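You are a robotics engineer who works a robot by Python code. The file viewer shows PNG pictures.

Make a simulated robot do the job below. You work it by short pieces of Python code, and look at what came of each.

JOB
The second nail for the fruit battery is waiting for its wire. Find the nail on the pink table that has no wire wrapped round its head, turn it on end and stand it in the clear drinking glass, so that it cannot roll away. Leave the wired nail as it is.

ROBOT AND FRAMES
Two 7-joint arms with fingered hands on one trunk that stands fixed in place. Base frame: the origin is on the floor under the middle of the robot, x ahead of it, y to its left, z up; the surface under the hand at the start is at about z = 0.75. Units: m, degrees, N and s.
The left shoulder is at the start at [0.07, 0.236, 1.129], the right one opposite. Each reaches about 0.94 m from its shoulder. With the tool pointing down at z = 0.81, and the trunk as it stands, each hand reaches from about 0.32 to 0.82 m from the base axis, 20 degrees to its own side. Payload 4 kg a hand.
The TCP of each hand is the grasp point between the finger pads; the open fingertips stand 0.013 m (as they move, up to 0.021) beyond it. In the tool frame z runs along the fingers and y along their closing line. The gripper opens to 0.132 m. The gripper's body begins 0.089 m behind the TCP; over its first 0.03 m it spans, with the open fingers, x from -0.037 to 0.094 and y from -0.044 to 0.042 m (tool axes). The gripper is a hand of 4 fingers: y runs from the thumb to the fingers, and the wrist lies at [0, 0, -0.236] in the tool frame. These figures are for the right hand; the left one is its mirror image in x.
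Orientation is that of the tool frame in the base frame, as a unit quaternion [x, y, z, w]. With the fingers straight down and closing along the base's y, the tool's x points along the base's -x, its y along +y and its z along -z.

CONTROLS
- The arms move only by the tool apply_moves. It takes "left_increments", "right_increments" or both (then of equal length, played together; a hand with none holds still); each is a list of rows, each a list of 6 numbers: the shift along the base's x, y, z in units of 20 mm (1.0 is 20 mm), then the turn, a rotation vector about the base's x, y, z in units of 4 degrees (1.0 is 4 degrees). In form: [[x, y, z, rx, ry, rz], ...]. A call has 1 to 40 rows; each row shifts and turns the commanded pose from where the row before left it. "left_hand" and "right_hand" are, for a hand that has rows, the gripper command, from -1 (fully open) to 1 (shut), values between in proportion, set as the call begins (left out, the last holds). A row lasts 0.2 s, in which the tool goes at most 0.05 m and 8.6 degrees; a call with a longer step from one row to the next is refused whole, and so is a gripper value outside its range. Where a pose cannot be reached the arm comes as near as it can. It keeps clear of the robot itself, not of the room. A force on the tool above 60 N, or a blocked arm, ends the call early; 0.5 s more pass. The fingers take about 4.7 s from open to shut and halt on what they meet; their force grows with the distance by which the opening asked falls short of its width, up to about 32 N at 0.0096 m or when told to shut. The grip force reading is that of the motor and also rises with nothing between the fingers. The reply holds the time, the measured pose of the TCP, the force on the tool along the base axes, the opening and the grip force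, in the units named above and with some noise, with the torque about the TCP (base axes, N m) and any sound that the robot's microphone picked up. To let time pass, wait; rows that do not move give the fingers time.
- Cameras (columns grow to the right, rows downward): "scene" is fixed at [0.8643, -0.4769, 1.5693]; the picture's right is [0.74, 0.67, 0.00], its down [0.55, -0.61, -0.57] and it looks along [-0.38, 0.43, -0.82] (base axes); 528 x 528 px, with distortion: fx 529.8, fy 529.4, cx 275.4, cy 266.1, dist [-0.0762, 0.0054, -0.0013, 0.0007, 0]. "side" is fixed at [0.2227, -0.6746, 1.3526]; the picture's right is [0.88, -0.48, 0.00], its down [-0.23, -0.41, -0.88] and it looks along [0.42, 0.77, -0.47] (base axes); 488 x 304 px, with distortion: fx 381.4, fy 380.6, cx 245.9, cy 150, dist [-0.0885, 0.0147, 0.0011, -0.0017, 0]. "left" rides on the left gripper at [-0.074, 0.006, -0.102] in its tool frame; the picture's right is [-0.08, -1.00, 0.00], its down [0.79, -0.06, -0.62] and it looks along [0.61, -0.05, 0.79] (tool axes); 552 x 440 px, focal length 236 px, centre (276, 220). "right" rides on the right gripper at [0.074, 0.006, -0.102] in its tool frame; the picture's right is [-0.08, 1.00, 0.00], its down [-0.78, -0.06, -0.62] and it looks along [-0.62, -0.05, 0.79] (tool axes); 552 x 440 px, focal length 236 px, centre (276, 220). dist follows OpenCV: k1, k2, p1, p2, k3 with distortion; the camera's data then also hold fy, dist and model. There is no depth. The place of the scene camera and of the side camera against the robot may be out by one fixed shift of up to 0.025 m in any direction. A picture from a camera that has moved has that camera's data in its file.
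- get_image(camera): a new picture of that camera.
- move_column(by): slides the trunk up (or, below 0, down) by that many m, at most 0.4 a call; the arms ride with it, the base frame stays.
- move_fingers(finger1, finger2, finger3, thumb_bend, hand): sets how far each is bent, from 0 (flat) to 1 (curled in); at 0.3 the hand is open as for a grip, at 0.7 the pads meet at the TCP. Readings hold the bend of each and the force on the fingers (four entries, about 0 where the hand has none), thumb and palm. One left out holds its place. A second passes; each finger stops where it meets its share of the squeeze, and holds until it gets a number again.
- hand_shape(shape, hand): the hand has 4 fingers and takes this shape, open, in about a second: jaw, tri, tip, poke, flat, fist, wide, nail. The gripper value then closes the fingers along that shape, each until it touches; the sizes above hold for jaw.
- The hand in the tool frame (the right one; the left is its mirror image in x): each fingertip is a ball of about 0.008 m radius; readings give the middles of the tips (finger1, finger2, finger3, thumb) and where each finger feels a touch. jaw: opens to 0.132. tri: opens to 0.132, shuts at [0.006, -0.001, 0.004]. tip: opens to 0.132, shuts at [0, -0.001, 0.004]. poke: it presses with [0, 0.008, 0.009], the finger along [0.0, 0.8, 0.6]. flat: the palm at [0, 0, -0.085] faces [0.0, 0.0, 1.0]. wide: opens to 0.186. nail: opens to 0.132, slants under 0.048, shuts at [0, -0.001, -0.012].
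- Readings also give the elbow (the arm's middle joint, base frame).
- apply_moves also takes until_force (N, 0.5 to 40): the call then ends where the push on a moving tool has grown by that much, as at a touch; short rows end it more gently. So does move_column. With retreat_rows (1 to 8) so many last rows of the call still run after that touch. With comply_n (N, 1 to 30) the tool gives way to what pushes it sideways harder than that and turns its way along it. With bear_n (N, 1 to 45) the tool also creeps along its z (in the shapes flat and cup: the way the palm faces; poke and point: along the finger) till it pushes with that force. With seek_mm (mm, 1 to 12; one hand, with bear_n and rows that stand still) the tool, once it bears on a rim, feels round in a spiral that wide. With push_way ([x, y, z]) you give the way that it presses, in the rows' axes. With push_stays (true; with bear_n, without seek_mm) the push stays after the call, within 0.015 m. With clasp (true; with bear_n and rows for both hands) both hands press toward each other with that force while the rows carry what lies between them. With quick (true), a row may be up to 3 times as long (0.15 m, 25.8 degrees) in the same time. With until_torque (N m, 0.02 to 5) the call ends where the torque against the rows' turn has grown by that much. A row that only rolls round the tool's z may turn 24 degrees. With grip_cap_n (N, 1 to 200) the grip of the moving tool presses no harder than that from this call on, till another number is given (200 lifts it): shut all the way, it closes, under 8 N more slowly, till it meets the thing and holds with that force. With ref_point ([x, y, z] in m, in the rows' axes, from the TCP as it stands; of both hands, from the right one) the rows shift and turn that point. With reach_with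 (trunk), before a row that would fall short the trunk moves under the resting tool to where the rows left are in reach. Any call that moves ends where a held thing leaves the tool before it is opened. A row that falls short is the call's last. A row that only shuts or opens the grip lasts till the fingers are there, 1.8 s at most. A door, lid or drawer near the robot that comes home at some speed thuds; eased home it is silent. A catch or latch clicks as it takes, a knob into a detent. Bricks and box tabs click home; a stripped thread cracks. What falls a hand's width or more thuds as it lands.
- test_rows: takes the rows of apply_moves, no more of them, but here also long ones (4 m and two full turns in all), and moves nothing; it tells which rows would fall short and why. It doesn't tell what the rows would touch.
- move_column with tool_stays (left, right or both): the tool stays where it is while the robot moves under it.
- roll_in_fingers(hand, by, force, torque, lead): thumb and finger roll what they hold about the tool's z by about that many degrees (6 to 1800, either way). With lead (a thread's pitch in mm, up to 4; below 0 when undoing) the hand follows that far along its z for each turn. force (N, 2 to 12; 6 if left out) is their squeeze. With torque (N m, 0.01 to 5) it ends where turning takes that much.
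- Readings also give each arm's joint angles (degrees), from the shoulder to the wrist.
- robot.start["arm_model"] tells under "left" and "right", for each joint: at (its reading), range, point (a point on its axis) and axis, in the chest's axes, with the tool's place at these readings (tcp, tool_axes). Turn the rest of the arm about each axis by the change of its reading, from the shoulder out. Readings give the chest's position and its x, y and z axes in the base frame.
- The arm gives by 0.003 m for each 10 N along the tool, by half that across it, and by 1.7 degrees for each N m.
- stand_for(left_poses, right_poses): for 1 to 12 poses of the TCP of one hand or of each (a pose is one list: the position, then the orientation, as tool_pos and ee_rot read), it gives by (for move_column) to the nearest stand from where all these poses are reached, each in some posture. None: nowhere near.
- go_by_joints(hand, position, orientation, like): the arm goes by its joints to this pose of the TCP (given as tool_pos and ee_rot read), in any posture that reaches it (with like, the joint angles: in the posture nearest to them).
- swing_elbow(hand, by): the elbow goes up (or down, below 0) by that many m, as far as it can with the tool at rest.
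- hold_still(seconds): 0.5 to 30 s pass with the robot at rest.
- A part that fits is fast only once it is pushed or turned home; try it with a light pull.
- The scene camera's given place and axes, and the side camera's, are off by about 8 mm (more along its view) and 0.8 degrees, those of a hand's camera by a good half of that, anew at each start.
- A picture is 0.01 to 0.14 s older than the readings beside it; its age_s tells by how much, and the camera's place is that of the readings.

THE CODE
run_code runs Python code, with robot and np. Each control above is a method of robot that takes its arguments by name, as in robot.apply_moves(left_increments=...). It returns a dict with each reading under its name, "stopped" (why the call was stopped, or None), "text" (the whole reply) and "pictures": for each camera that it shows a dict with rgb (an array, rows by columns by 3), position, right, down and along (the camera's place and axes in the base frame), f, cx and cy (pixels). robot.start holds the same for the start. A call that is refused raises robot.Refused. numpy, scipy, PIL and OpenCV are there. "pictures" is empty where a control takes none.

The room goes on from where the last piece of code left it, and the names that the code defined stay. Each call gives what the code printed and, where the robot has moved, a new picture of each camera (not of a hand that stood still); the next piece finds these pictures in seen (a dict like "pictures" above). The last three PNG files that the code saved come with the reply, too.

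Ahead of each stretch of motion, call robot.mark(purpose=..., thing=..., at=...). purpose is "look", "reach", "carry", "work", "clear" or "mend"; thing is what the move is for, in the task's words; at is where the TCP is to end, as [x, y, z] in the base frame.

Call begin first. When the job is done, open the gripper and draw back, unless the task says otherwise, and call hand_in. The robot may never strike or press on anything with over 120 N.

Request:
begin()

```text
The code runs in /workdir/runs/start0.
time_s: 0.0
left_tool_pos: [0.5414, 0.1398, 1.1121]
left_ee_rot: [0.0, 1.0, 0.0, -0.001]
left_wrist_force: [-0.1, 0.0, 0.0]
left_torque: [0.0, -0.01, 0.0]
left_width: 0.1318
left_grasp_force: 0.0
left_shape: jaw
left_bend: [0.3, 0.3, 0.3, 0.3]
left_finger forces: [0.0, 0.0, 0.1, 0.0, 0.1, 0.0]
left_fingertips: [[-0.0237, 0.0743, 0.005], [0.0006, 0.0739, 0.005], [0.0231, 0.0739, 0.0052], [0.0002, -0.0757, 0.0033]]
left_joint angles: [143.3, 15.5, -124.8, 82.8, -83.7, 51.9, -126.2]
left_elbow: [0.2884, 0.3052, 1.3952]
right_tool_pos: [0.4833, -0.3055, 1.108]
right_ee_rot: [0.0, 1.0, -0.001, -0.001]
right_wrist_force: [-1.0, -0.5, -1.3]
right_torque: [0.04, -0.01, -0.01]
right_width: 0.1319
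right_grasp_force: 0.1
right_shape: jaw
right_bend: [0.3, 0.3, 0.3, 0.3]
right_finger forces: [0.0, 0.1, 0.0, 0.0, 0.0, 0.1]
right_fingertips: [[0.0236, 0.0739, 0.0054], [-0.0008, 0.074, 0.0046], [-0.0226, 0.0731, 0.0052], [0.0002, -0.0752, 0.0032]]
right_joint angles: [-20.7, 146.4, 37.3, 99.8, -80.7, 50.6, 43.7]
right_elbow: [0.1988, -0.4129, 1.4031]
trunk travel left (down, up): [-0.608, 0.332]
chest position: [0.0027, -0.0007, 1.1283]
chest axes: [[1.0, -0.0002, -0.0033], [0.0002, 1.0, 0.0006], [0.0033, -0.0006, 1.0]]
at 0 s; pictures: scene, right, left, side
```

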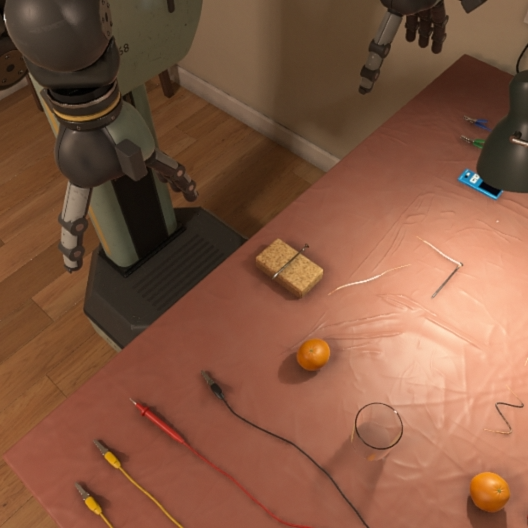

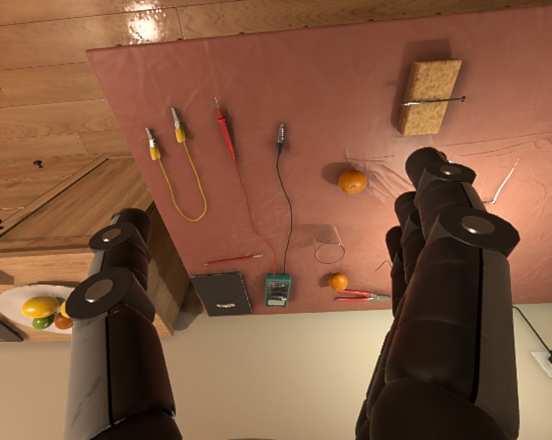

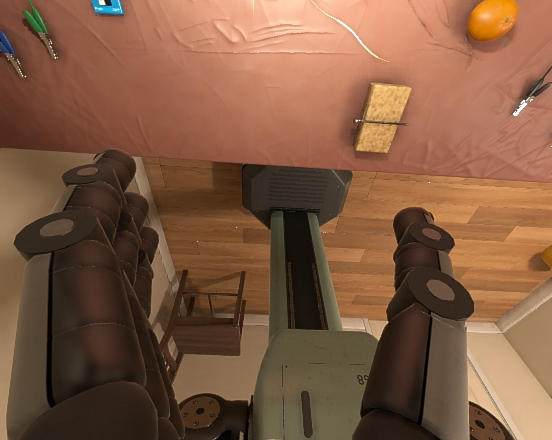

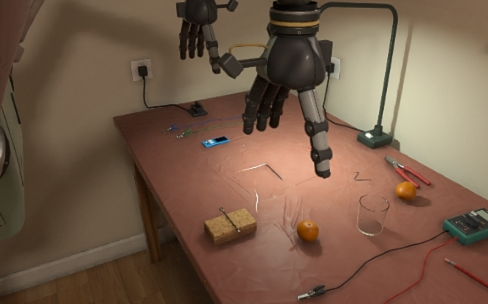

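```python
from PIL import Image
import cv2
S=robot.start
print(S.keys())
for k,p in S['pictures'].items():
    print(k,{a:b for a,b in p.items() if a!='rgb'})
print(S['arm_model'])
def crop(p,box,name,s=6):
    im=Image.fromarray(np.asarray(p['rgb']).astype(np.uint8)).crop(box)
    im=im.resize((im.width*s,im.height*s),Image.BICUBIC); im.save(name)
P=S['pictures']
crop(P['scene'],(240,210,480,330),'a.png',5)
crop(P['right'],(385,45,485,145),'b.png',8)
crop(P['left'],(335,70,435,170),'c.png',8)
```

```text
dict_keys(['stopped', 'text', 'time_s', 'left_tool_pos', 'left_ee_rot', 'left_wrist_force', 'left_torque', 'left_width', 'left_grasp_force', 'left_shape', 'left_bend', 'left_finger forces', 'left_fingertips', 'left_joint angles', 'left_elbow', 'right_tool_pos', 'right_ee_rot', 'right_wrist_force', 'right_torque', 'right_width', 'right_grasp_force', 'right_shape', 'right_bend', 'right_finger forces', 'right_fingertips', 'right_joint angles', 'right_elbow', 'trunk travel left (down, up)', 'chest position', 'chest axes', 'pictures', 'arm_model'])
scene {'position': array([ 0.8643, -0.4769,  1.5693]), 'right': array([0.7445, 0.6677, 0.    ]), 'down': array([ 0.5463, -0.6091, -0.575 ]), 'along': array([-0.3839,  0.4281, -0.8181]), 'f': 529.8, 'cx': 275.4, 'cy': 266.1, 'fy': 529.4, 'dist': array([-0.0762,  0.0054, -0.0013,  0.0007,  0.    ]), 'model': 'radial', 'age_s': 0.096}
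right {'position': array([ 0.409 , -0.3004,  1.2118]), 'right': array([0.0787, 0.9969, 0.0013]), 'down': array([ 0.7852, -0.0628,  0.616 ]), 'along': array([ 0.6141, -0.0475, -0.7878]), 'f': 236.5, 'cx': 276.0, 'cy': 220.0, 'age_s': 0.049}
left {'position': array([0.6155, 0.1464, 1.2132]), 'right': array([ 7.790e-02, -9.969e-01,  6.000e-04]), 'down': array([-0.7835, -0.0608,  0.6184]), 'along': array([-0.6165, -0.0486, -0.7859]), 'f': 236.5, 'cx': 276.0, 'cy': 220.0, 'age_s': 0.028}
side {'position': array([ 0.2227, -0.6746,  1.3526]), 'right': array([ 0.8776, -0.4795,  0.    ]), 'down': array([-0.2253, -0.4123, -0.8828]), 'along': array([ 0.4233,  0.7747, -0.4698]), 'f': 381.4, 'cx': 245.9, 'cy': 150.0, 'fy': 380.6, 'dist': array([-0.0885,  0.0147,  0.0011, -0.0017,  0.    ]), 'model': 'radial', 'age_s': 0.115}
{'left': {'at': [143.32, 15.47, -124.78, 82.77, -83.7, 51.86, -126.16], 'range': [[-66.0, 170.0], [-23.0, 147.0], [-147.0, 147.0], [2.0, 144.0], [-84.0, 84.0], [-115.0, 115.0], [-172.0, 172.0]], 'point': [[0.0663, 0.163, 0.0004], [0.0663, 0.2362, 0.0004], [0.126, 0.264, 0.0811], [0.2839, 0.3042, 0.2643], [0.4833, 0.105, 0.2712], [0.5334, 0.1414, 0.223], [0.5337, 0.1414, 0.168]], 'axis': [[0.0, -1.0, 0.0006], [-0.804, 0.0004, 0.5947], [-0.5731, -0.2672, -0.7747], [0.5698, 0.5495, -0.6111], [-0.4945, -0.3647, -0.789], [-0.5898, 0.8075, -0.0035], [-0.0054, 0.0005, 1.0]], 'slides': [False, False, False, False, False, False, False], 'tcp': [0.5347, 0.1413, -0.0134], 'tool_axes': [[-1.0, 0.0002, -0.0054], [0.0002, 1.0, -0.0005], [0.0054, -0.0005, -1.0]]}, 'right': {'at': [-20.68, 146.39, 37.33, 99.84, -80.73, 50.57, 43.73], 'range': [[-66.0, 170.0], [-23.0, 147.0], [-147.0, 147.0], [2.0, 144.0], [-84.0, 84.0], [-115.0, 115.0], [-172.0, 172.0]], 'point': [[0.0663, -0.1616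, 0.0006], [0.0663, -0.2348, 0.0006], [0.0967, -0.2924, 0.082], [0.1946, -0.411, 0.2729], [0.4324, -0.2595, 0.2697], [0.4745, -0.3034, 0.2201], [0.4749, -0.3034, 0.1651]], 'axis': [[0.0, -1.0, 0.0006], [-0.9367, 0.0002, 0.35], [0.2915, -0.553, 0.7805], [-0.4139, 0.6627, 0.6241], [0.4347, -0.4585, 0.7751], [0.7227, 0.6912, 0.0036], [0.0056, -0.0006, -1.0]], 'slides': [False, False, False, False, False, False, False], 'tcp': [0.4759, -0.3035, -0.0162], 'tool_axes': [[-1.0, 0.0002, -0.0056], [0.0002, 1.0, -0.0006], [0.0056, -0.0006, -1.0]]}}
at 0 s; pictures: a.png, b.png, c.png
```

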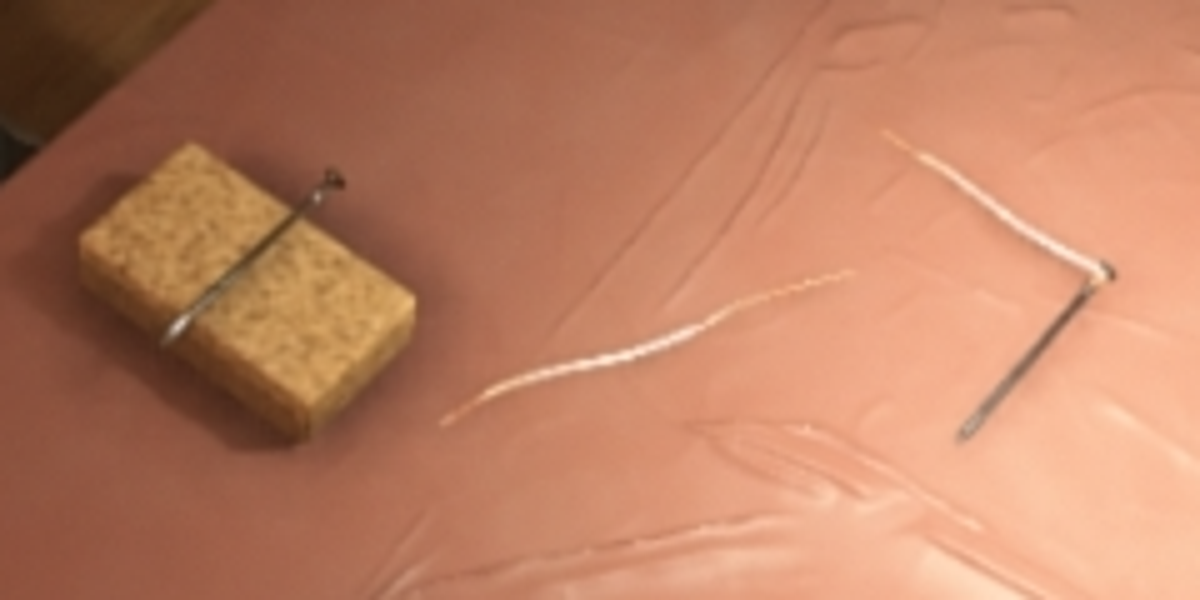

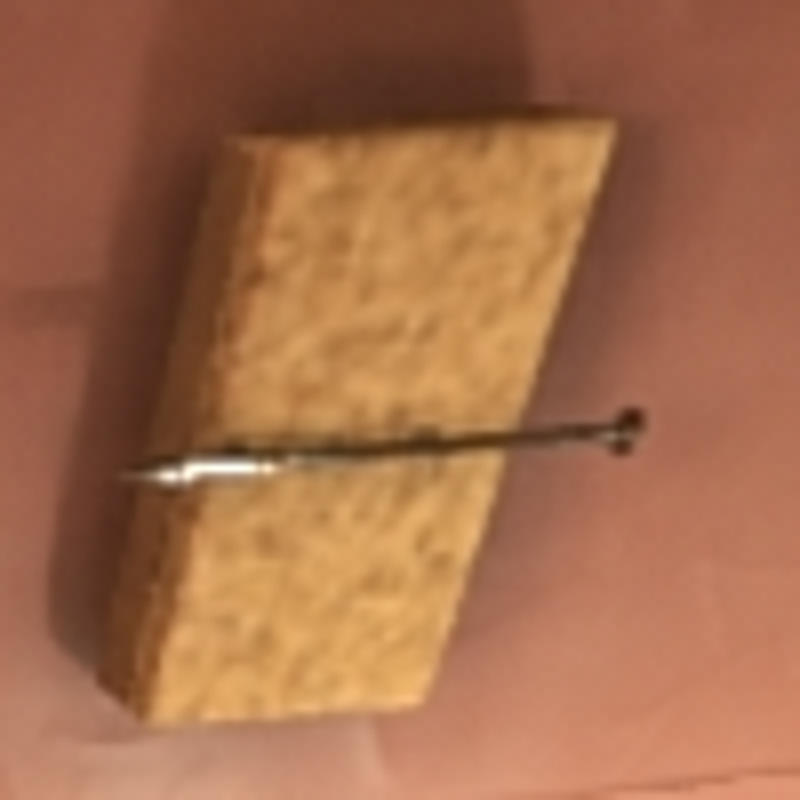

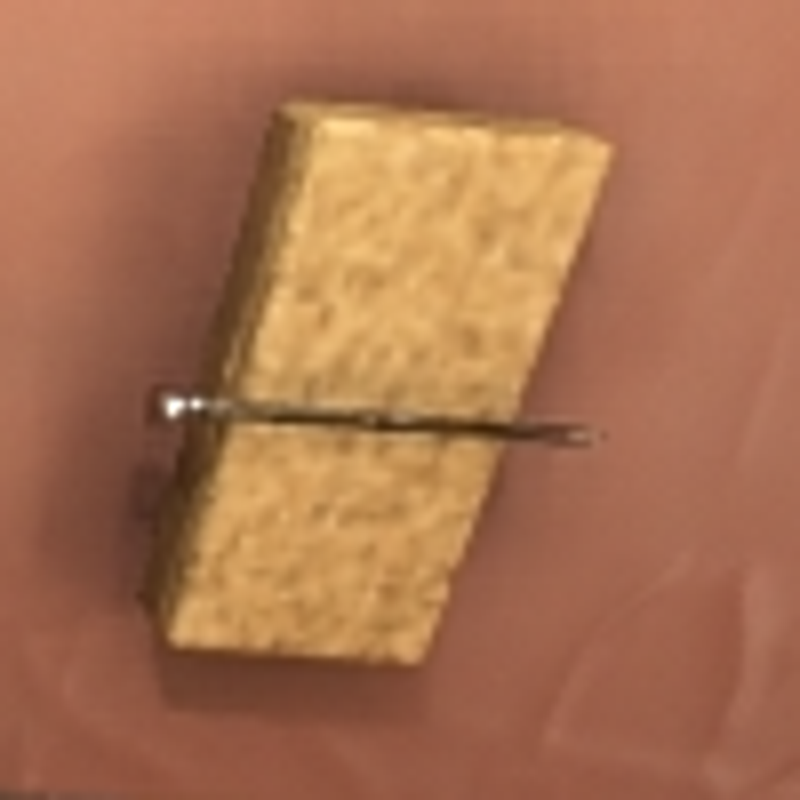

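```python
crop(P['scene'],(335,385,435,485),'a.png',8)
crop(P['side'],(190,180,410,260),'b.png',6)
crop(P['right'],(290,205,370,285),'c.png',10)
```

```text
at 0 s; pictures: a.png, b.png, c.png
```

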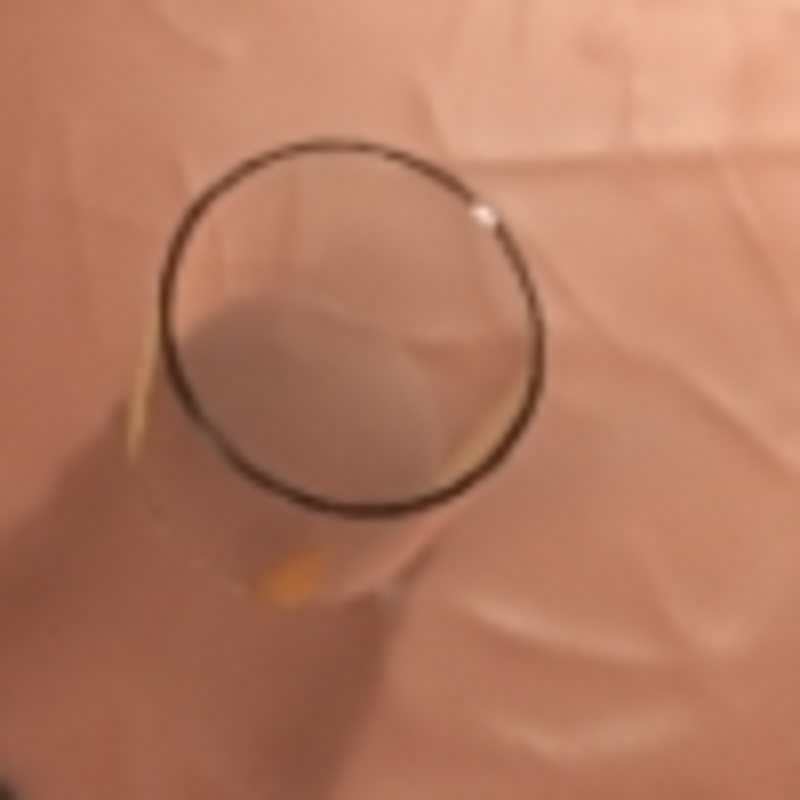

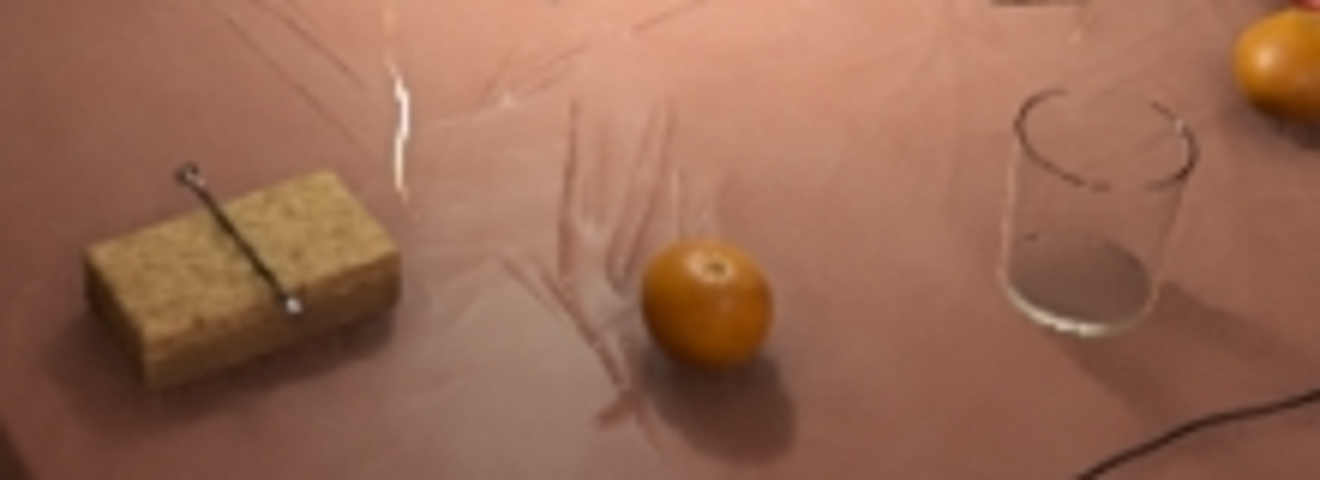

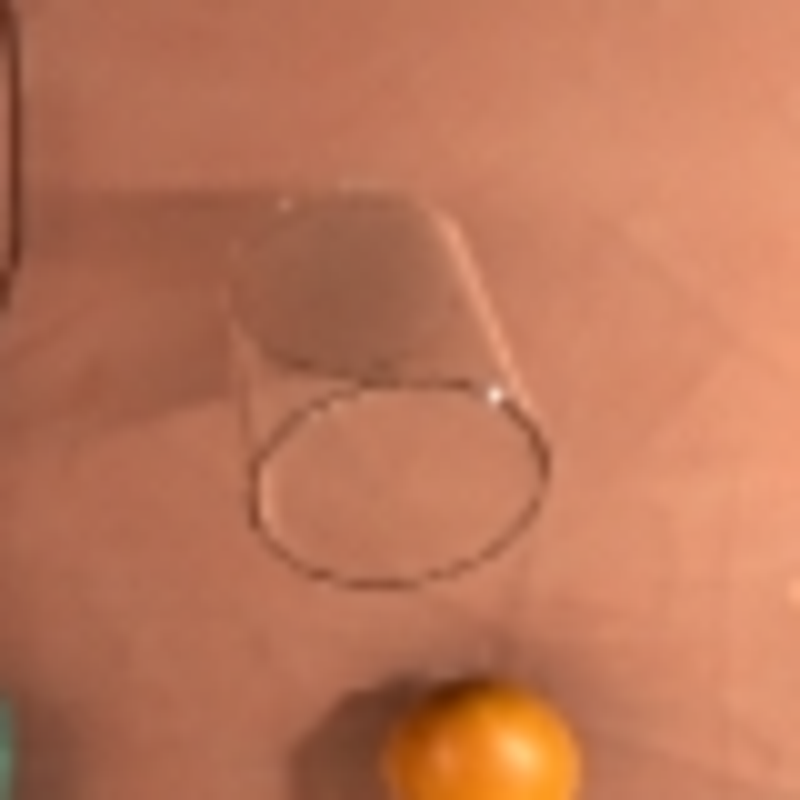

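```python
from scipy.spatial.transform import Rotation as Rot
from scipy.optimize import least_squares
def camR(p): return np.array([p['right'],p['down'],p['along']],float)
def proj(p,X,d=None):
    X=np.atleast_2d(X).astype(float)
    R=camR(p); c=np.array(p['position'],float)
    Y=(X-c)@R.T
    if d is not None:
        Y=(Y-d[:3])@Rot.from_rotvec(d[3:6]).as_matrix()
    x=Y[:,0]/Y[:,2]; y=Y[:,1]/Y[:,2]
    if 'dist' in p and p.get('dist') is not None:
        k1,k2,p1,p2,k3=p['dist']; r2=x*x+y*y; g=1+k1*r2+k2*r2**2+k3*r2**3
        x,y=x*g+2*p1*x*y+p2*(r2+2*x*x), y*g+p1*(r2+2*y*y)+2*p2*x*y
    return np.stack([p['f']*x+p['cx'],p.get('fy',p['f'])*y+p['cy']],1)
obs={
'head':{'scene':(306.6,246.0),'right':(463.4,98.75),'left':(356,120.6),'side':(221.2,209)},
'tip':{'scene':(272,279.4),'right':(399.75,104.5),'left':(410.9,124.6),'side':(239.5,232.2)},
'A':{'scene':(240+190/5,210+142/5),'right':(385+618/8,45+120/8),'left':(335+170/8,70+645/8),'side':(190+88/6,180+250/6)},
'B':{'scene':(240+80/5,210+238/5),'right':(385+275/8,45+140/8),'left':(335+425/8,70+663/8),'side':(190+143/6,180+338/6)},
'C':{'scene':(240+308/5,210+405/5),'right':(385+160/8,45+724/8),'left':(335+613/8,70+145/8),'side':(190+400/6,180+250/6)},
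'D':{'scene':(240+416/5,210+297/5),'right':(385+428/8,45+705/8),'left':(335+312/8,70+125/8),'side':(190+331/6,180+168/6)},
'orange':{'scene':(313,354.5),'right':(352,182),'side':(190+707/6,180+303/6)},
'orange2':{'scene':(489.5,492),'right':(290+484/10,205+772/10),'side':(405.8,190.5)},
'rim':{'scene':(335+352/8,385+328/8),'right':(330,253.5),'side':(190+1106/6,180+139/6)},
'gbase':{'scene':(335+285/8,385+448/8),'right':(290+350/10,205+285/10),'side':(190+1079/6,180+285/6)},
'wireend':{'scene':(240+442/5,210+424/5),'left':(388.5,61.5),'side':(190+412/6,180+222/6)},
}
def tri(o,pics,D=None):
    f=lambda X:np.concatenate([proj(pics[k],X,None if D is None else D[k])[0]-v for k,v in o.items()])
    r=least_squares(f,[0.5,0,0.78]); return r.x,r.fun
for n,o in obs.items():
    X,r=tri(o,P); print(n,X.round(4),r.round(1))
names=list(obs); cams=['scene','side','right','left']
def res(v):
    D={c:v[6*i:6*i+6] for i,c in enumerate(cams)}
    X=v[24:].reshape(-1,3); out=[]
    for i,n in enumerate(names):
        for c,uv in obs[n].items(): out.append((proj(P[c],X[i],D[c])[0]-uv)/0.7)
    for c in cams:
        sp,sr=(0.012,np.radians(0.5)) if c in('scene','side') else (0.003,np.radians(0.3))
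        out.append(D[c][:3]/sp); out.append(D[c][3:]/sr)
    return np.concatenate(out)
v0=np.concatenate([np.zeros(24)]+[tri(obs[n],P)[0] for n in names])
r=least_squares(res,v0,loss='soft_l1')
D={c:r.x[6*i:6*i+6] for i,c in enumerate(cams)}
for c in cams: print(c,D[c][:3].round(4),np.degrees(D[c][3:]).round(2))
for n,o in obs.items():
    X,rr=tri(o,P,D); print(n,X.round(4),rr.round(1))
```

```text
head [ 0.5145 -0.0014  0.7944] [-0.1  1.   3.2  0.9  2.6 -2.  -3.3  3.6]
tip [ 0.5152 -0.0982  0.7931] [-0.6  0.9  4.7  0.6  3.2 -2.  -2.6  4.5]
A [ 0.4619 -0.0206  0.7892] [ 0.1  1.3  3.5  1.3  3.4 -2.1 -3.9  3.9]
B [ 0.4608 -0.0812  0.7893] [-0.5  1.4  4.8  1.7  3.3 -1.3 -2.7  5. ]
C [ 0.5678 -0.0772  0.7885] [ 0.3  0.   2.9  0.1  2.8 -2.  -3.7  3.9]
D [ 0.5677 -0.0175  0.7878] [ 0.1  0.9  3.8 -0.4  3.4 -2.8 -4.4  3.9]
orange [ 0.6594 -0.1608  0.7911] [-1.2  0.3  2.3  2.8 -0.7  2.4]
orange2 [ 0.9839 -0.1598  0.7917] [-0.5  0.2  2.2  2.   0.2  1.9]
rim [ 0.8123 -0.2036  0.8396] [-0.9  0.4  2.3  2.4 -0.2  2.2]
gbase [ 0.8117 -0.2047  0.7713] [-0.6  0.2  1.7  2.1 -0.3  1.7]
wireend [ 0.5978 -0.0356  0.7649] [ 0.7 -1.9  1.8 -1.9 -3.5  2.8]
scene [-0.0028  0.0021 -0.0027] [-0.04 -0.01 -0.12]
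side [-0.0049  0.0077 -0.018 ] [-0.16 -0.24  0.01]
right [ 0.0033 -0.0013  0.0001] [ 0.11  0.1  -0.03]
left [ 0.0019 -0.0005 -0.0015] [0.07 0.13 0.08]
head [ 0.5116 -0.0019  0.7912] [ 0.  -0.1 -0.4  0.1 -0.3  0.2 -0.1 -0.4]
tip [ 0.5127 -0.0997  0.7893] [-0.6  0.1  0.6 -0.  -0.1 -0.1  0.7  0.1]
A [ 0.4582 -0.0206  0.7854] [ 0.3  0.1 -0.1 -0.1  0.3 -0.2 -0.7 -0.2]
B [ 0.4573 -0.0819  0.785 ] [-0.4  0.4  0.9  0.4 -0.1  0.4  0.6  0.7]
C [ 0.5663 -0.0789  0.7854] [ 0.4 -0.5 -1.   0.  -0.2  0.1 -0.3 -0.4]
D [ 0.5659 -0.0186  0.7849] [ 0.3  0.2  0.1 -0.5  0.6 -0.5 -1.1 -0.1]
orange [ 0.6576 -0.1582  0.7787] [-0. -0.  0.  0.  0.  0.]
orange2 [ 0.9868 -0.1577  0.7799] [-0.1 -0.   0.3  0.1  0.2  0.2]
rim [ 0.8126 -0.2024  0.8291] [-0.1  0.   0.1  0.1  0.   0.1]
gbase [ 0.8121 -0.2033  0.7584] [ 0.1  0.  -0.3 -0.3 -0.1 -0.3]
wireend [ 0.597  -0.0397  0.7585] [ 0.  -0.3 -0.   0.   0.4  0.3]
at 0 s; pictures: none, as the robot has not moved
```

```python
def ray(p,uv,d=None):
    f=lambda a:proj(p,np.array(p['position'])+camR(p).T@((np.zeros(3) if d is None else d[:3])+np.array([a[0],a[1],1.0])),d)[0]-uv
    a=least_squares(f,[0,0]).x
    o=np.array(p['position'])+camR(p).T@(np.zeros(3) if d is None else d[:3])
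    return o,camR(p).T@np.array([a[0],a[1],1.0])
def onz(p,uv,z,d=None):
    o,v=ray(p,np.array(uv,float),d); return o+v*(z-o[2])/v[2]
rimc=np.array([0.8126,-0.2024,0.8291])
for uv in [(163,305),(541,350),(335,144),(370,514)]:
    X=onz(P['scene'],(335+uv[0]/8,385+uv[1]/8),0.829,D['scene']); print(X.round(4),np.linalg.norm(X-rimc).round(4))
for uv in [(1000,275),(1158,295),(1085,336)]:
    X=onz(P['side'],(190+uv[0]/6,180+uv[1]/6),0.755,D['side']); print('base',X.round(4),np.linalg.norm((X-rimc)[:2]).round(4))
def path_rows(p0,R0,p1,R1,n,ease=True):
    s=np.linspace(0,1,n+1)
    if ease: s=s*s*(3-2*s)
    rv=(R1*R0.inv()).as_rotvec(degrees=True)
    return [list(np.r_[(np.array(p1)-p0)*ds/0.02,rv*ds/4]) for ds in np.diff(s)]
p0=np.array(S['right_tool_pos']);R0=Rot.from_quat(S['right_ee_rot'])
Rg=Rot.from_matrix(np.array([[0,1,0],[1,0,0],[0,0,-1]]).T)
rows=path_rows(p0,R0,[0.512,-0.028,0.825],Rg,20)
print(robot.test_rows(right_increments=rows)['text'])
def Rplace(az,tilt): return Rot.from_euler('z',az-90,degrees=True)*Rot.from_euler('x',90-tilt,degrees=True)*Rg
for az in (10,25,40):
    Rp=Rplace(az,20)
    rr=path_rows(p0,R0,[0.512,-0.028,0.825],Rg,10,False)+path_rows(np.array([0.512,-0.028,0.825]),Rg,[0.512,-0.028,0.78],Rg,1)+path_rows(np.array([0.512,-0.028,0.78]),Rg,[0.512,-0.028,0.83],Rg,1)+path_rows(np.array([0.512,-0.028,0.83]),Rg,[0.82,-0.2,0.93],Rp,16,False)+path_rows(np.array([0.82,-0.2,0.93]),Rp,[0.82,-0.2,0.83],Rp,4,False)
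    print(az,robot.test_rows(right_increments=rr)['text'])
crop(P['scene'],(0,0,260,290),'a.png',3)
crop(P['side'],(160,0,360,190),'b.png',5)
```

```text
[ 0.7848 -0.2213  0.829 ] 0.0336
[ 0.8403 -0.1832  0.829 ] 0.0337
[ 0.7901 -0.1765  0.829 ] 0.0344
[ 0.8346 -0.2271  0.829 ] 0.033
base [ 0.7911 -0.1809  0.755 ] 0.0304
base [ 0.8386 -0.2223  0.755 ] 0.0328
base [ 0.7946 -0.2259  0.755 ] 0.0296
right hand would fall short: row 11, 12, 13, 14, 15, 16, 17, 18, 19 (row 11: joint 2, 5 at its end (1 is at the shoulder); short by 0.02 m and 4.0 degrees; another posture of the arm reaches the last pose; with reach_with the robot looks for a place from which the rows are in reach)
right fingertips at the last pose, as now bent (base frame): [[0.584, -0.004, 0.822], [0.584, -0.027, 0.822], [0.584, -0.05, 0.822], [0.435, -0.027, 0.822]]
10 right hand would fall short: row 6, 7, 8, 9, 10, 11, 12, 13, 14, 15, 16, 17, 18, 19, 20, 21, 22, 23, 24, 25, 26, 27, 28, 29, 30, 31, 32 (row 6: joint 2, 5 at its end (1 is at the shoulder); short by 0.029 m and 7.0 degrees; another posture of the arm reaches the last pose; with reach_with the robot looks for a place from which the rows are in reach)
right fingertips at the last pose, as now bent (base frame): [[0.843, -0.271, 0.852], [0.835, -0.272, 0.831], [0.828, -0.273, 0.809], [0.809, -0.125, 0.831]]
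25 right hand would fall short: row 6, 7, 8, 9, 10, 11, 12, 13, 14, 15, 16, 17, 18, 19, 20, 21, 22, 23, 24, 25, 26, 27, 28, 29, 30, 31, 32 (row 6: joint 2, 5 at its end (1 is at the shoulder); short by 0.029 m and 7.0 degrees; another posture of the arm reaches the last pose; with reach_with the robot looks for a place from which the rows are in reach)
right fingertips at the last pose, as now bent (base frame): [[0.861, -0.262, 0.853], [0.853, -0.265, 0.831], [0.846, -0.268, 0.809], [0.79, -0.13, 0.831]]
40 right hand would fall short: row 6, 7, 8, 9, 10, 11, 12, 13, 14, 15, 16, 17, 18, 19, 20, 21, 22, 23, 24, 25, 26, 27, 28, 29, 30, 31, 32 (row 6: joint 2, 5 at its end (1 is at the shoulder); short by 0.029 m and 7.0 degrees; another posture of the arm reaches the last pose; with reach_with the robot looks for a place from which the rows are in reach)
right fingertips at the last pose, as now bent (base frame): [[0.875, -0.249, 0.852], [0.869, -0.254, 0.831], [0.863, -0.259, 0.809], [0.773, -0.14, 0.831]]
at 0 s; pictures: scene, side, a.png, b.png
```

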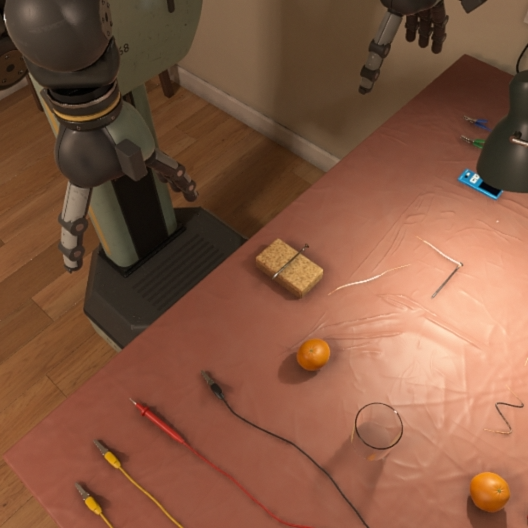

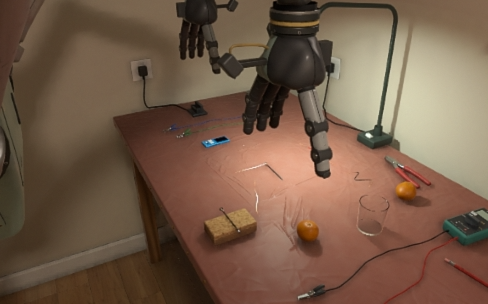

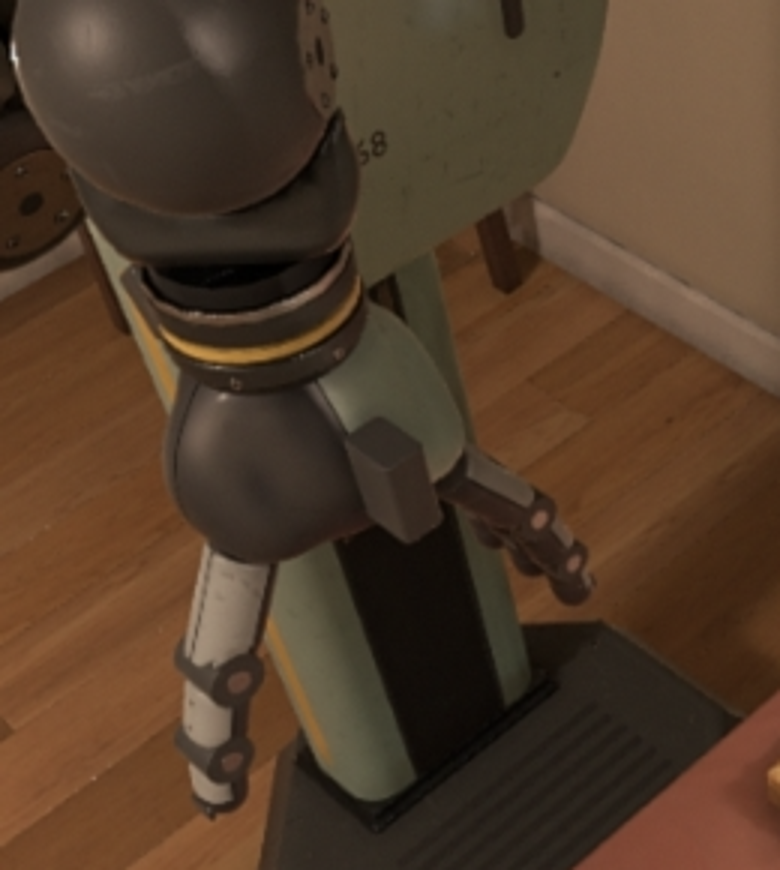

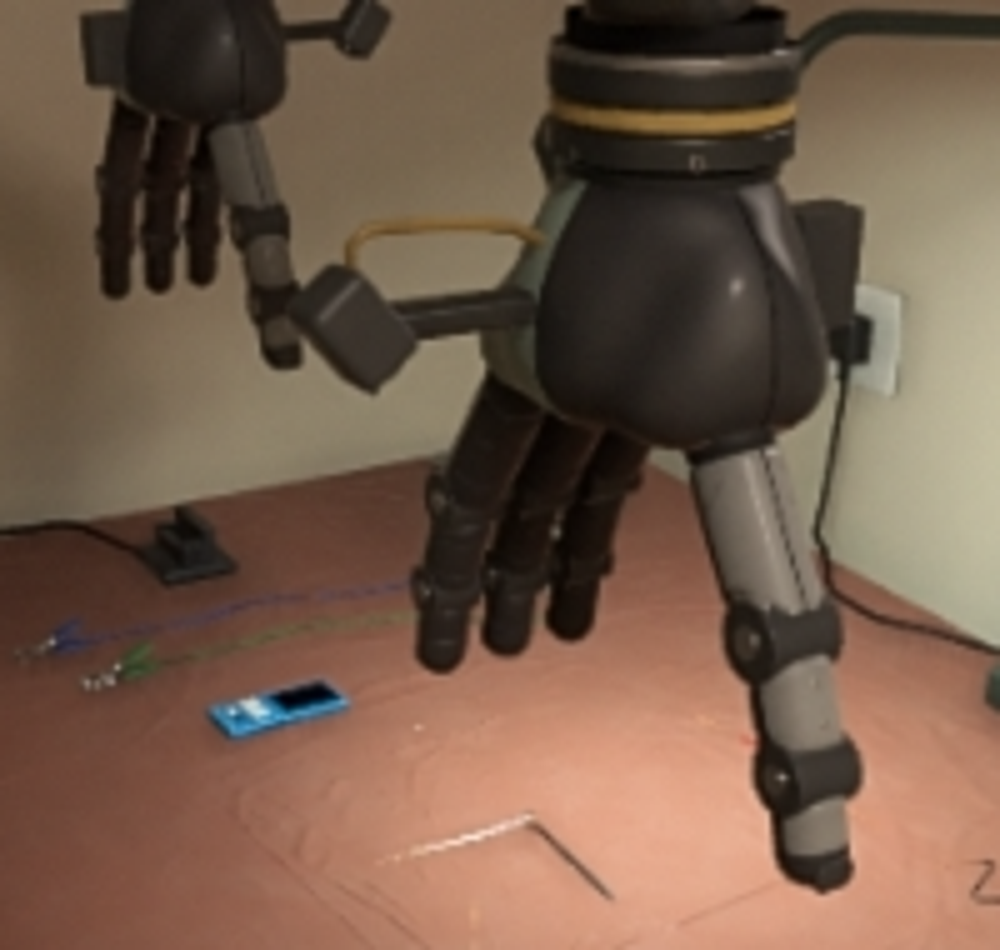

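```python
AM=S['arm_model']; CH=np.array(S['chest position']); CA=np.array(S['chest axes']).T
def fk(h,q,dz=0):
    m=AM[h]; R=np.eye(3); t=np.zeros(3); pts=[]
    for i in range(7):
        a=np.array(m['axis'][i]); a=a/np.linalg.norm(a); p=np.array(m['point'][i])
        pts.append(R@p+t)
        Ri=Rot.from_rotvec(a*np.radians(q[i]-m['at'][i])).as_matrix()
        t=R@(p-Ri@p)+t; R=R@Ri
    tcp=R@np.array(m['tcp'])+t; T=R@np.array(m['tool_axes']).T
    off=CH+[0,0,dz]
    return CA@tcp+off, Rot.from_matrix(CA@T), np.array([CA@p+off for p in pts])
for h in('left','right'):
    p,R,pts=fk(h,AM[h]['at']); print(p.round(4),R.as_quat().round(3),pts[3].round(3))
def ik(h,p,R,q0,w=1e-4,dz=0):
    lo,hi=np.array(AM[h]['range']).T
    def f(q):
        a,b,_=fk(h,q,dz); return np.r_[(a-p)*10,(b*R.inv()).as_rotvec()*2,(q-q0)*w]
    r=least_squares(f,np.clip(q0,lo+.01,hi-.01),bounds=(lo,hi),max_nfev=60)
    return r.x,np.linalg.norm(r.fun[:6])
RgL=Rot.from_matrix(np.array([[0,-1,0],[-1,0,0],[0,0,-1]]).T)
def RplaceL(az,tilt): return Rot.from_euler('z',az-90,degrees=True)*Rot.from_euler('x',90-tilt,degrees=True)*RgL
pL=np.array(S['left_tool_pos']);RL=Rot.from_quat(S['left_ee_rot'])
for az in (-20,-35,-50):
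    Rp=RplaceL(az,20)
    rr=path_rows(pL,RL,[0.512,-0.028,0.825],RgL,10,False)+path_rows(np.array([0.512,-0.028,0.825]),RgL,[0.512,-0.028,0.78],RgL,1)+path_rows(np.array([0.512,-0.028,0.78]),RgL,[0.512,-0.028,0.83],RgL,1)+path_rows(np.array([0.512,-0.028,0.83]),RgL,[0.82,-0.21,0.93],Rp,16,False)+path_rows(np.array([0.82,-0.21,0.93]),Rp,[0.82,-0.21,0.83],Rp,4,False)
    print(az,robot.test_rows(left_increments=rr)['text'])
rng=np.random.default_rng(0)
for h,Rgg,Rp in(('right',Rg,Rplace(20,20)),('left',RgL,RplaceL(-30,20))):
    lo,hi=np.array(AM[h]['range']).T
    for nm,p,R in(('grasp',[0.512,-0.028,0.79],Rgg),('place',[0.825,-0.2,0.83],Rp)):
        for k in range(8):
            q,e=ik(h,np.array(p),R,rng.uniform(lo,hi) if k else np.array(AM[h]['at']),w=1e-5)
            if e<0.01: print(h,nm,k,q.round(0),fk(h,q)[2][3].round(3))
```

```text
[0.5374 0.1405 1.1132] [0.    1.    0.    0.001] [0.288 0.303 1.392]
[ 0.4785 -0.3043  1.1103] [ 0.     1.    -0.     0.001] [ 0.198 -0.412  1.4  ]
-20 every row is in reach
left fingertips at the last pose, as now bent (base frame): [[0.856, -0.145, 0.851], [0.849, -0.142, 0.83], [0.841, -0.139, 0.808], [0.796, -0.283, 0.83]]
-35 every row is in reach
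left fingertips at the last pose, as now bent (base frame): [[0.872, -0.156, 0.851], [0.865, -0.152, 0.83], [0.859, -0.147, 0.808], [0.778, -0.274, 0.83]]
-50 every row is in reach
left fingertips at the last pose, as now bent (base frame): [[0.884, -0.172, 0.851], [0.879, -0.166, 0.83], [0.873, -0.16, 0.808], [0.763, -0.262, 0.83]]
right grasp 1 [ 100.   13. -108.   93.  -74.    9.  170.] [ 0.411 -0.283  1.177]
right grasp 7 [ 123.   -2. -142.   99.  -34.   25. -172.] [ 0.375 -0.206  1.294]
right place 1 [  84.   41. -117.   77.   10.  -16. -172.] [ 0.348 -0.44   1.083]
right place 2 [  97.   31. -145.   76.   20.  -20. -153.] [ 0.375 -0.401  1.142]
right place 3 [100. -16. 143.  75.  33. -48. -80.] [ 0.407 -0.155  1.164]
right place 4 [  85.   40. -119.   77.   11.  -17. -170.] [ 0.35  -0.438  1.089]
right place 6 [ 40.  32. -38.  77. -18. -19. 140.] [ 0.284 -0.406  0.913]
left grasp 0 [ 101.    3. -110.   86.  -71.   12.   -7.] [0.413 0.227 1.186]
left grasp 5 [ 117.   -5. -134.   92.  -43.   26.    7.] [0.385 0.181 1.267]
left place 0 [  80.  -11. -120.   39.   -2.  -19. -156.] [0.397 0.141 1.057]
left place 1 [ 47. -23. -20.  39.  -0. -21.  90.] [0.321 0.09  0.937]
left place 3 [ 47. -23. -20.  39.  -0. -21.  90.] [0.321 0.09  0.937]
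left place 4 [ 64.  -9. -76.  39.  -2. -20. 154.] [0.376 0.152 0.985]
left place 7 [ 47. -23. -20.  39.  -0. -21.  90.] [0.321 0.09  0.937]
at 0 s; pictures: scene, side
```

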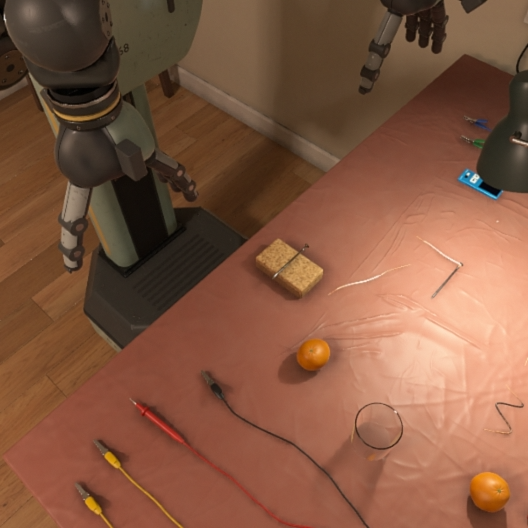

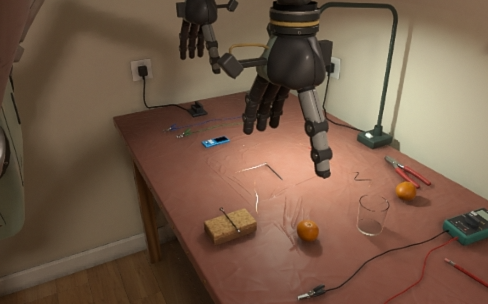

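```python
def g_of(w): return 1-2*w/0.132
def pose(r): return np.array(r['left_tool_pos']),Rot.from_quat(r['left_ee_rot'])
def show(r):
    print('\n'.join(l for l in r['text'].split('\n') if not l.startswith('right_')))
robot.mark(purpose='reach',thing='nail with no wire',at=[0.512,-0.026,0.782])
r=robot.hand_shape(shape='nail',hand='left'); show(r)
p,R=pose(r)
rows=path_rows(p,R,[0.512,-0.024,0.815],RgL,20)
r=robot.apply_moves(left_increments=rows,left_hand=g_of(0.018)); show(r)
```

```text
time_s: 0.9
left_tool_pos: [0.5412, 0.1399, 1.1118]
left_ee_rot: [0.0, 1.0, 0.0, -0.001]
left_wrist_force: [0.1, 0.6, -0.3]
left_torque: [-0.01, 0.0, -0.01]
left_width: 0.1319
left_grasp_force: 0.0
left_shape: nail
left_bend: [0.03, 0.3, 0.03, 0.25]
left_finger forces: [0.0, 0.1, 0.1, 0.0, 0.0, 0.1]
left_fingertips: [[-0.023, 0.1004, -0.01], [0.0006, 0.0739, 0.005], [0.0229, 0.0999, -0.0101], [0.0001, -0.0758, 0.0021]]
left_joint angles: [143.3, 15.4, -124.8, 82.8, -83.7, 51.9, -126.2]
left_elbow: [0.289, 0.3025, 1.3915]
trunk travel left (down, up): [-0.608, 0.332]
chest position: [0.0026, -0.0008, 1.1283]
chest axes: [[1.0, 0.0, -0.0032], [0.0, 1.0, 0.0007], [0.0032, -0.0007, 1.0]]
time_s: 6.0
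left_tool_pos: [0.5108, -0.0246, 0.815]
left_ee_rot: [-0.707, 0.707, 0.0, 0.001]
left_wrist_force: [0.4, -0.2, -0.4]
left_torque: [-0.03, 0.0, -0.03]
left_width: 0.018
left_grasp_force: 0.1
left_shape: nail
left_bend: [0.02, 0.71, 0.02, 0.54]
left_finger forces: [0.0, 0.0, 0.1, 0.0, 0.0, 0.0]
left_fingertips: [[-0.0236, 0.101, -0.0095], [-0.0001, 0.017, -0.0113], [0.0237, 0.1015, -0.0096], [-0.0006, -0.0195, -0.0117]]
left_joint angles: [107.5, 3.9, -113.6, 90.6, -67.5, 17.0, -3.6]
left_elbow: [0.4081, 0.2293, 1.2237]
left joints allow a turn about the tool's z of: [190.0, -180.0]
trunk travel left (down, up): [-0.608, 0.332]
chest position: [0.004, -0.0016, 1.1298]
chest axes: [[1.0, 0.0, -0.0034], [0.0, 1.0, 0.0012], [0.0034, -0.0012, 1.0]]
at 6 s; pictures: scene, left, side
```

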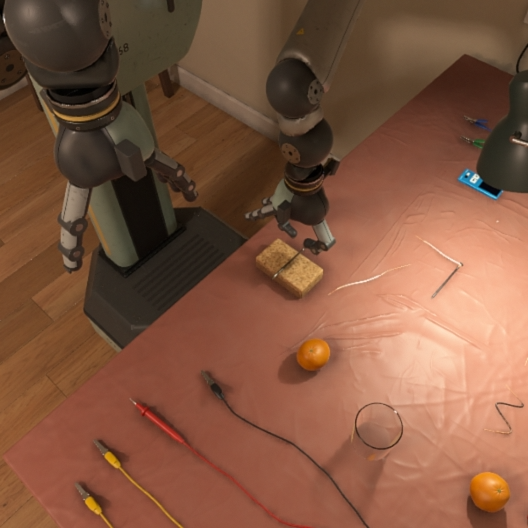

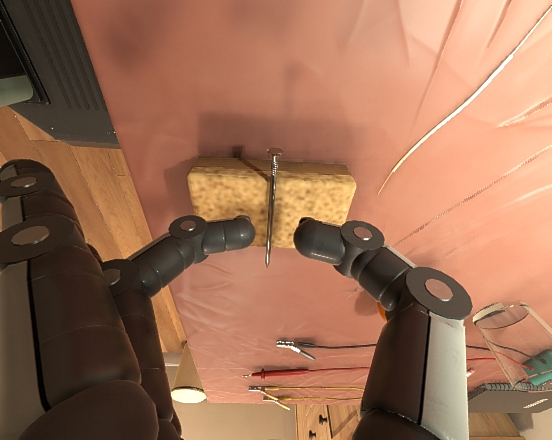

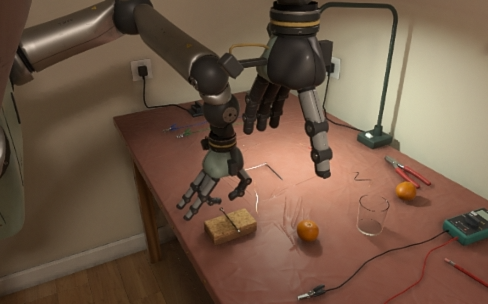

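```python
P1=dict(seen); r1=r
L1=P1['left']; print({a:b for a,b in L1.items() if a!='rgb'})
p,R=pose(r)
tips=R.apply(np.array(r['left_fingertips']))+p; print(tips.round(4))
print(proj(L1,tips).round(1),proj(L1,tips,D['left']).round(1))
print('scene',proj(P1['scene'],tips,D['scene']).round(1),'side',proj(P1['side'],tips,D['side']).round(1))
for n in ('head','tip','A','B','C','D','rim','gbase','wireend'):
    X=tri(obs[n],P,D)[0]; print(n,proj(L1,X).round(1),proj(L1,X,D['left']).round(1))
crop(L1,(170,135,390,285),'a.png',6)
crop(P1['scene'],(235,180,355,305),'b.png',8)
crop(P1['side'],(165,150,275,255),'c.png',8)
```

```text
{'position': array([0.5052, 0.0514, 0.9185]), 'right': array([0.9971, 0.0763, 0.0011]), 'down': array([ 0.0595, -0.7862,  0.6151]), 'along': array([ 0.0478, -0.6132, -0.7884]), 'f': 236.5, 'cx': 276.0, 'cy': 220.0, 'age_s': 0.047}
[[ 0.4098 -0.001   0.8244]
 [ 0.4938 -0.0245  0.8263]
 [ 0.4093 -0.0483  0.8244]
 [ 0.5303 -0.024   0.8267]]
[[ 45.4 168. ]
 [241.6 224.5]
 [ 89.  246.8]
 [313.8 228.6]] [[ 43.4 170.4]
 [237.8 225.7]
 [ 86.9 247.9]
 [309.2 229.6]]
scene [[266.1 205.9]
 [291.8 236.2]
 [248.4 220.1]
 [307.6 246.8]] side [[180.1 209.5]
 [217.8 203.9]
 [187.3 221.1]
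 [231.8 199.2]]
head [[279.9 156.1]] [[275.9 157.9]]
tip [[270.9 268.3]] [[268.2 268.8]]
A [[191.5 174.8]] [[188.7 176.4]]
B [[201.6 245.4]] [[199.2 246.2]]
C [[340.  250.5]] [[336.6 251. ]]
D [[362.1 183.2]] [[357.7 184.5]]
rim [[557.9 379.9]] [[553.5 379. ]]
gbase [[504.  315.5]] [[500.6 315.3]]
wireend [[383.1 192.9]] [[379.2 193.9]]
at 6 s; pictures: a.png, b.png, c.png
```

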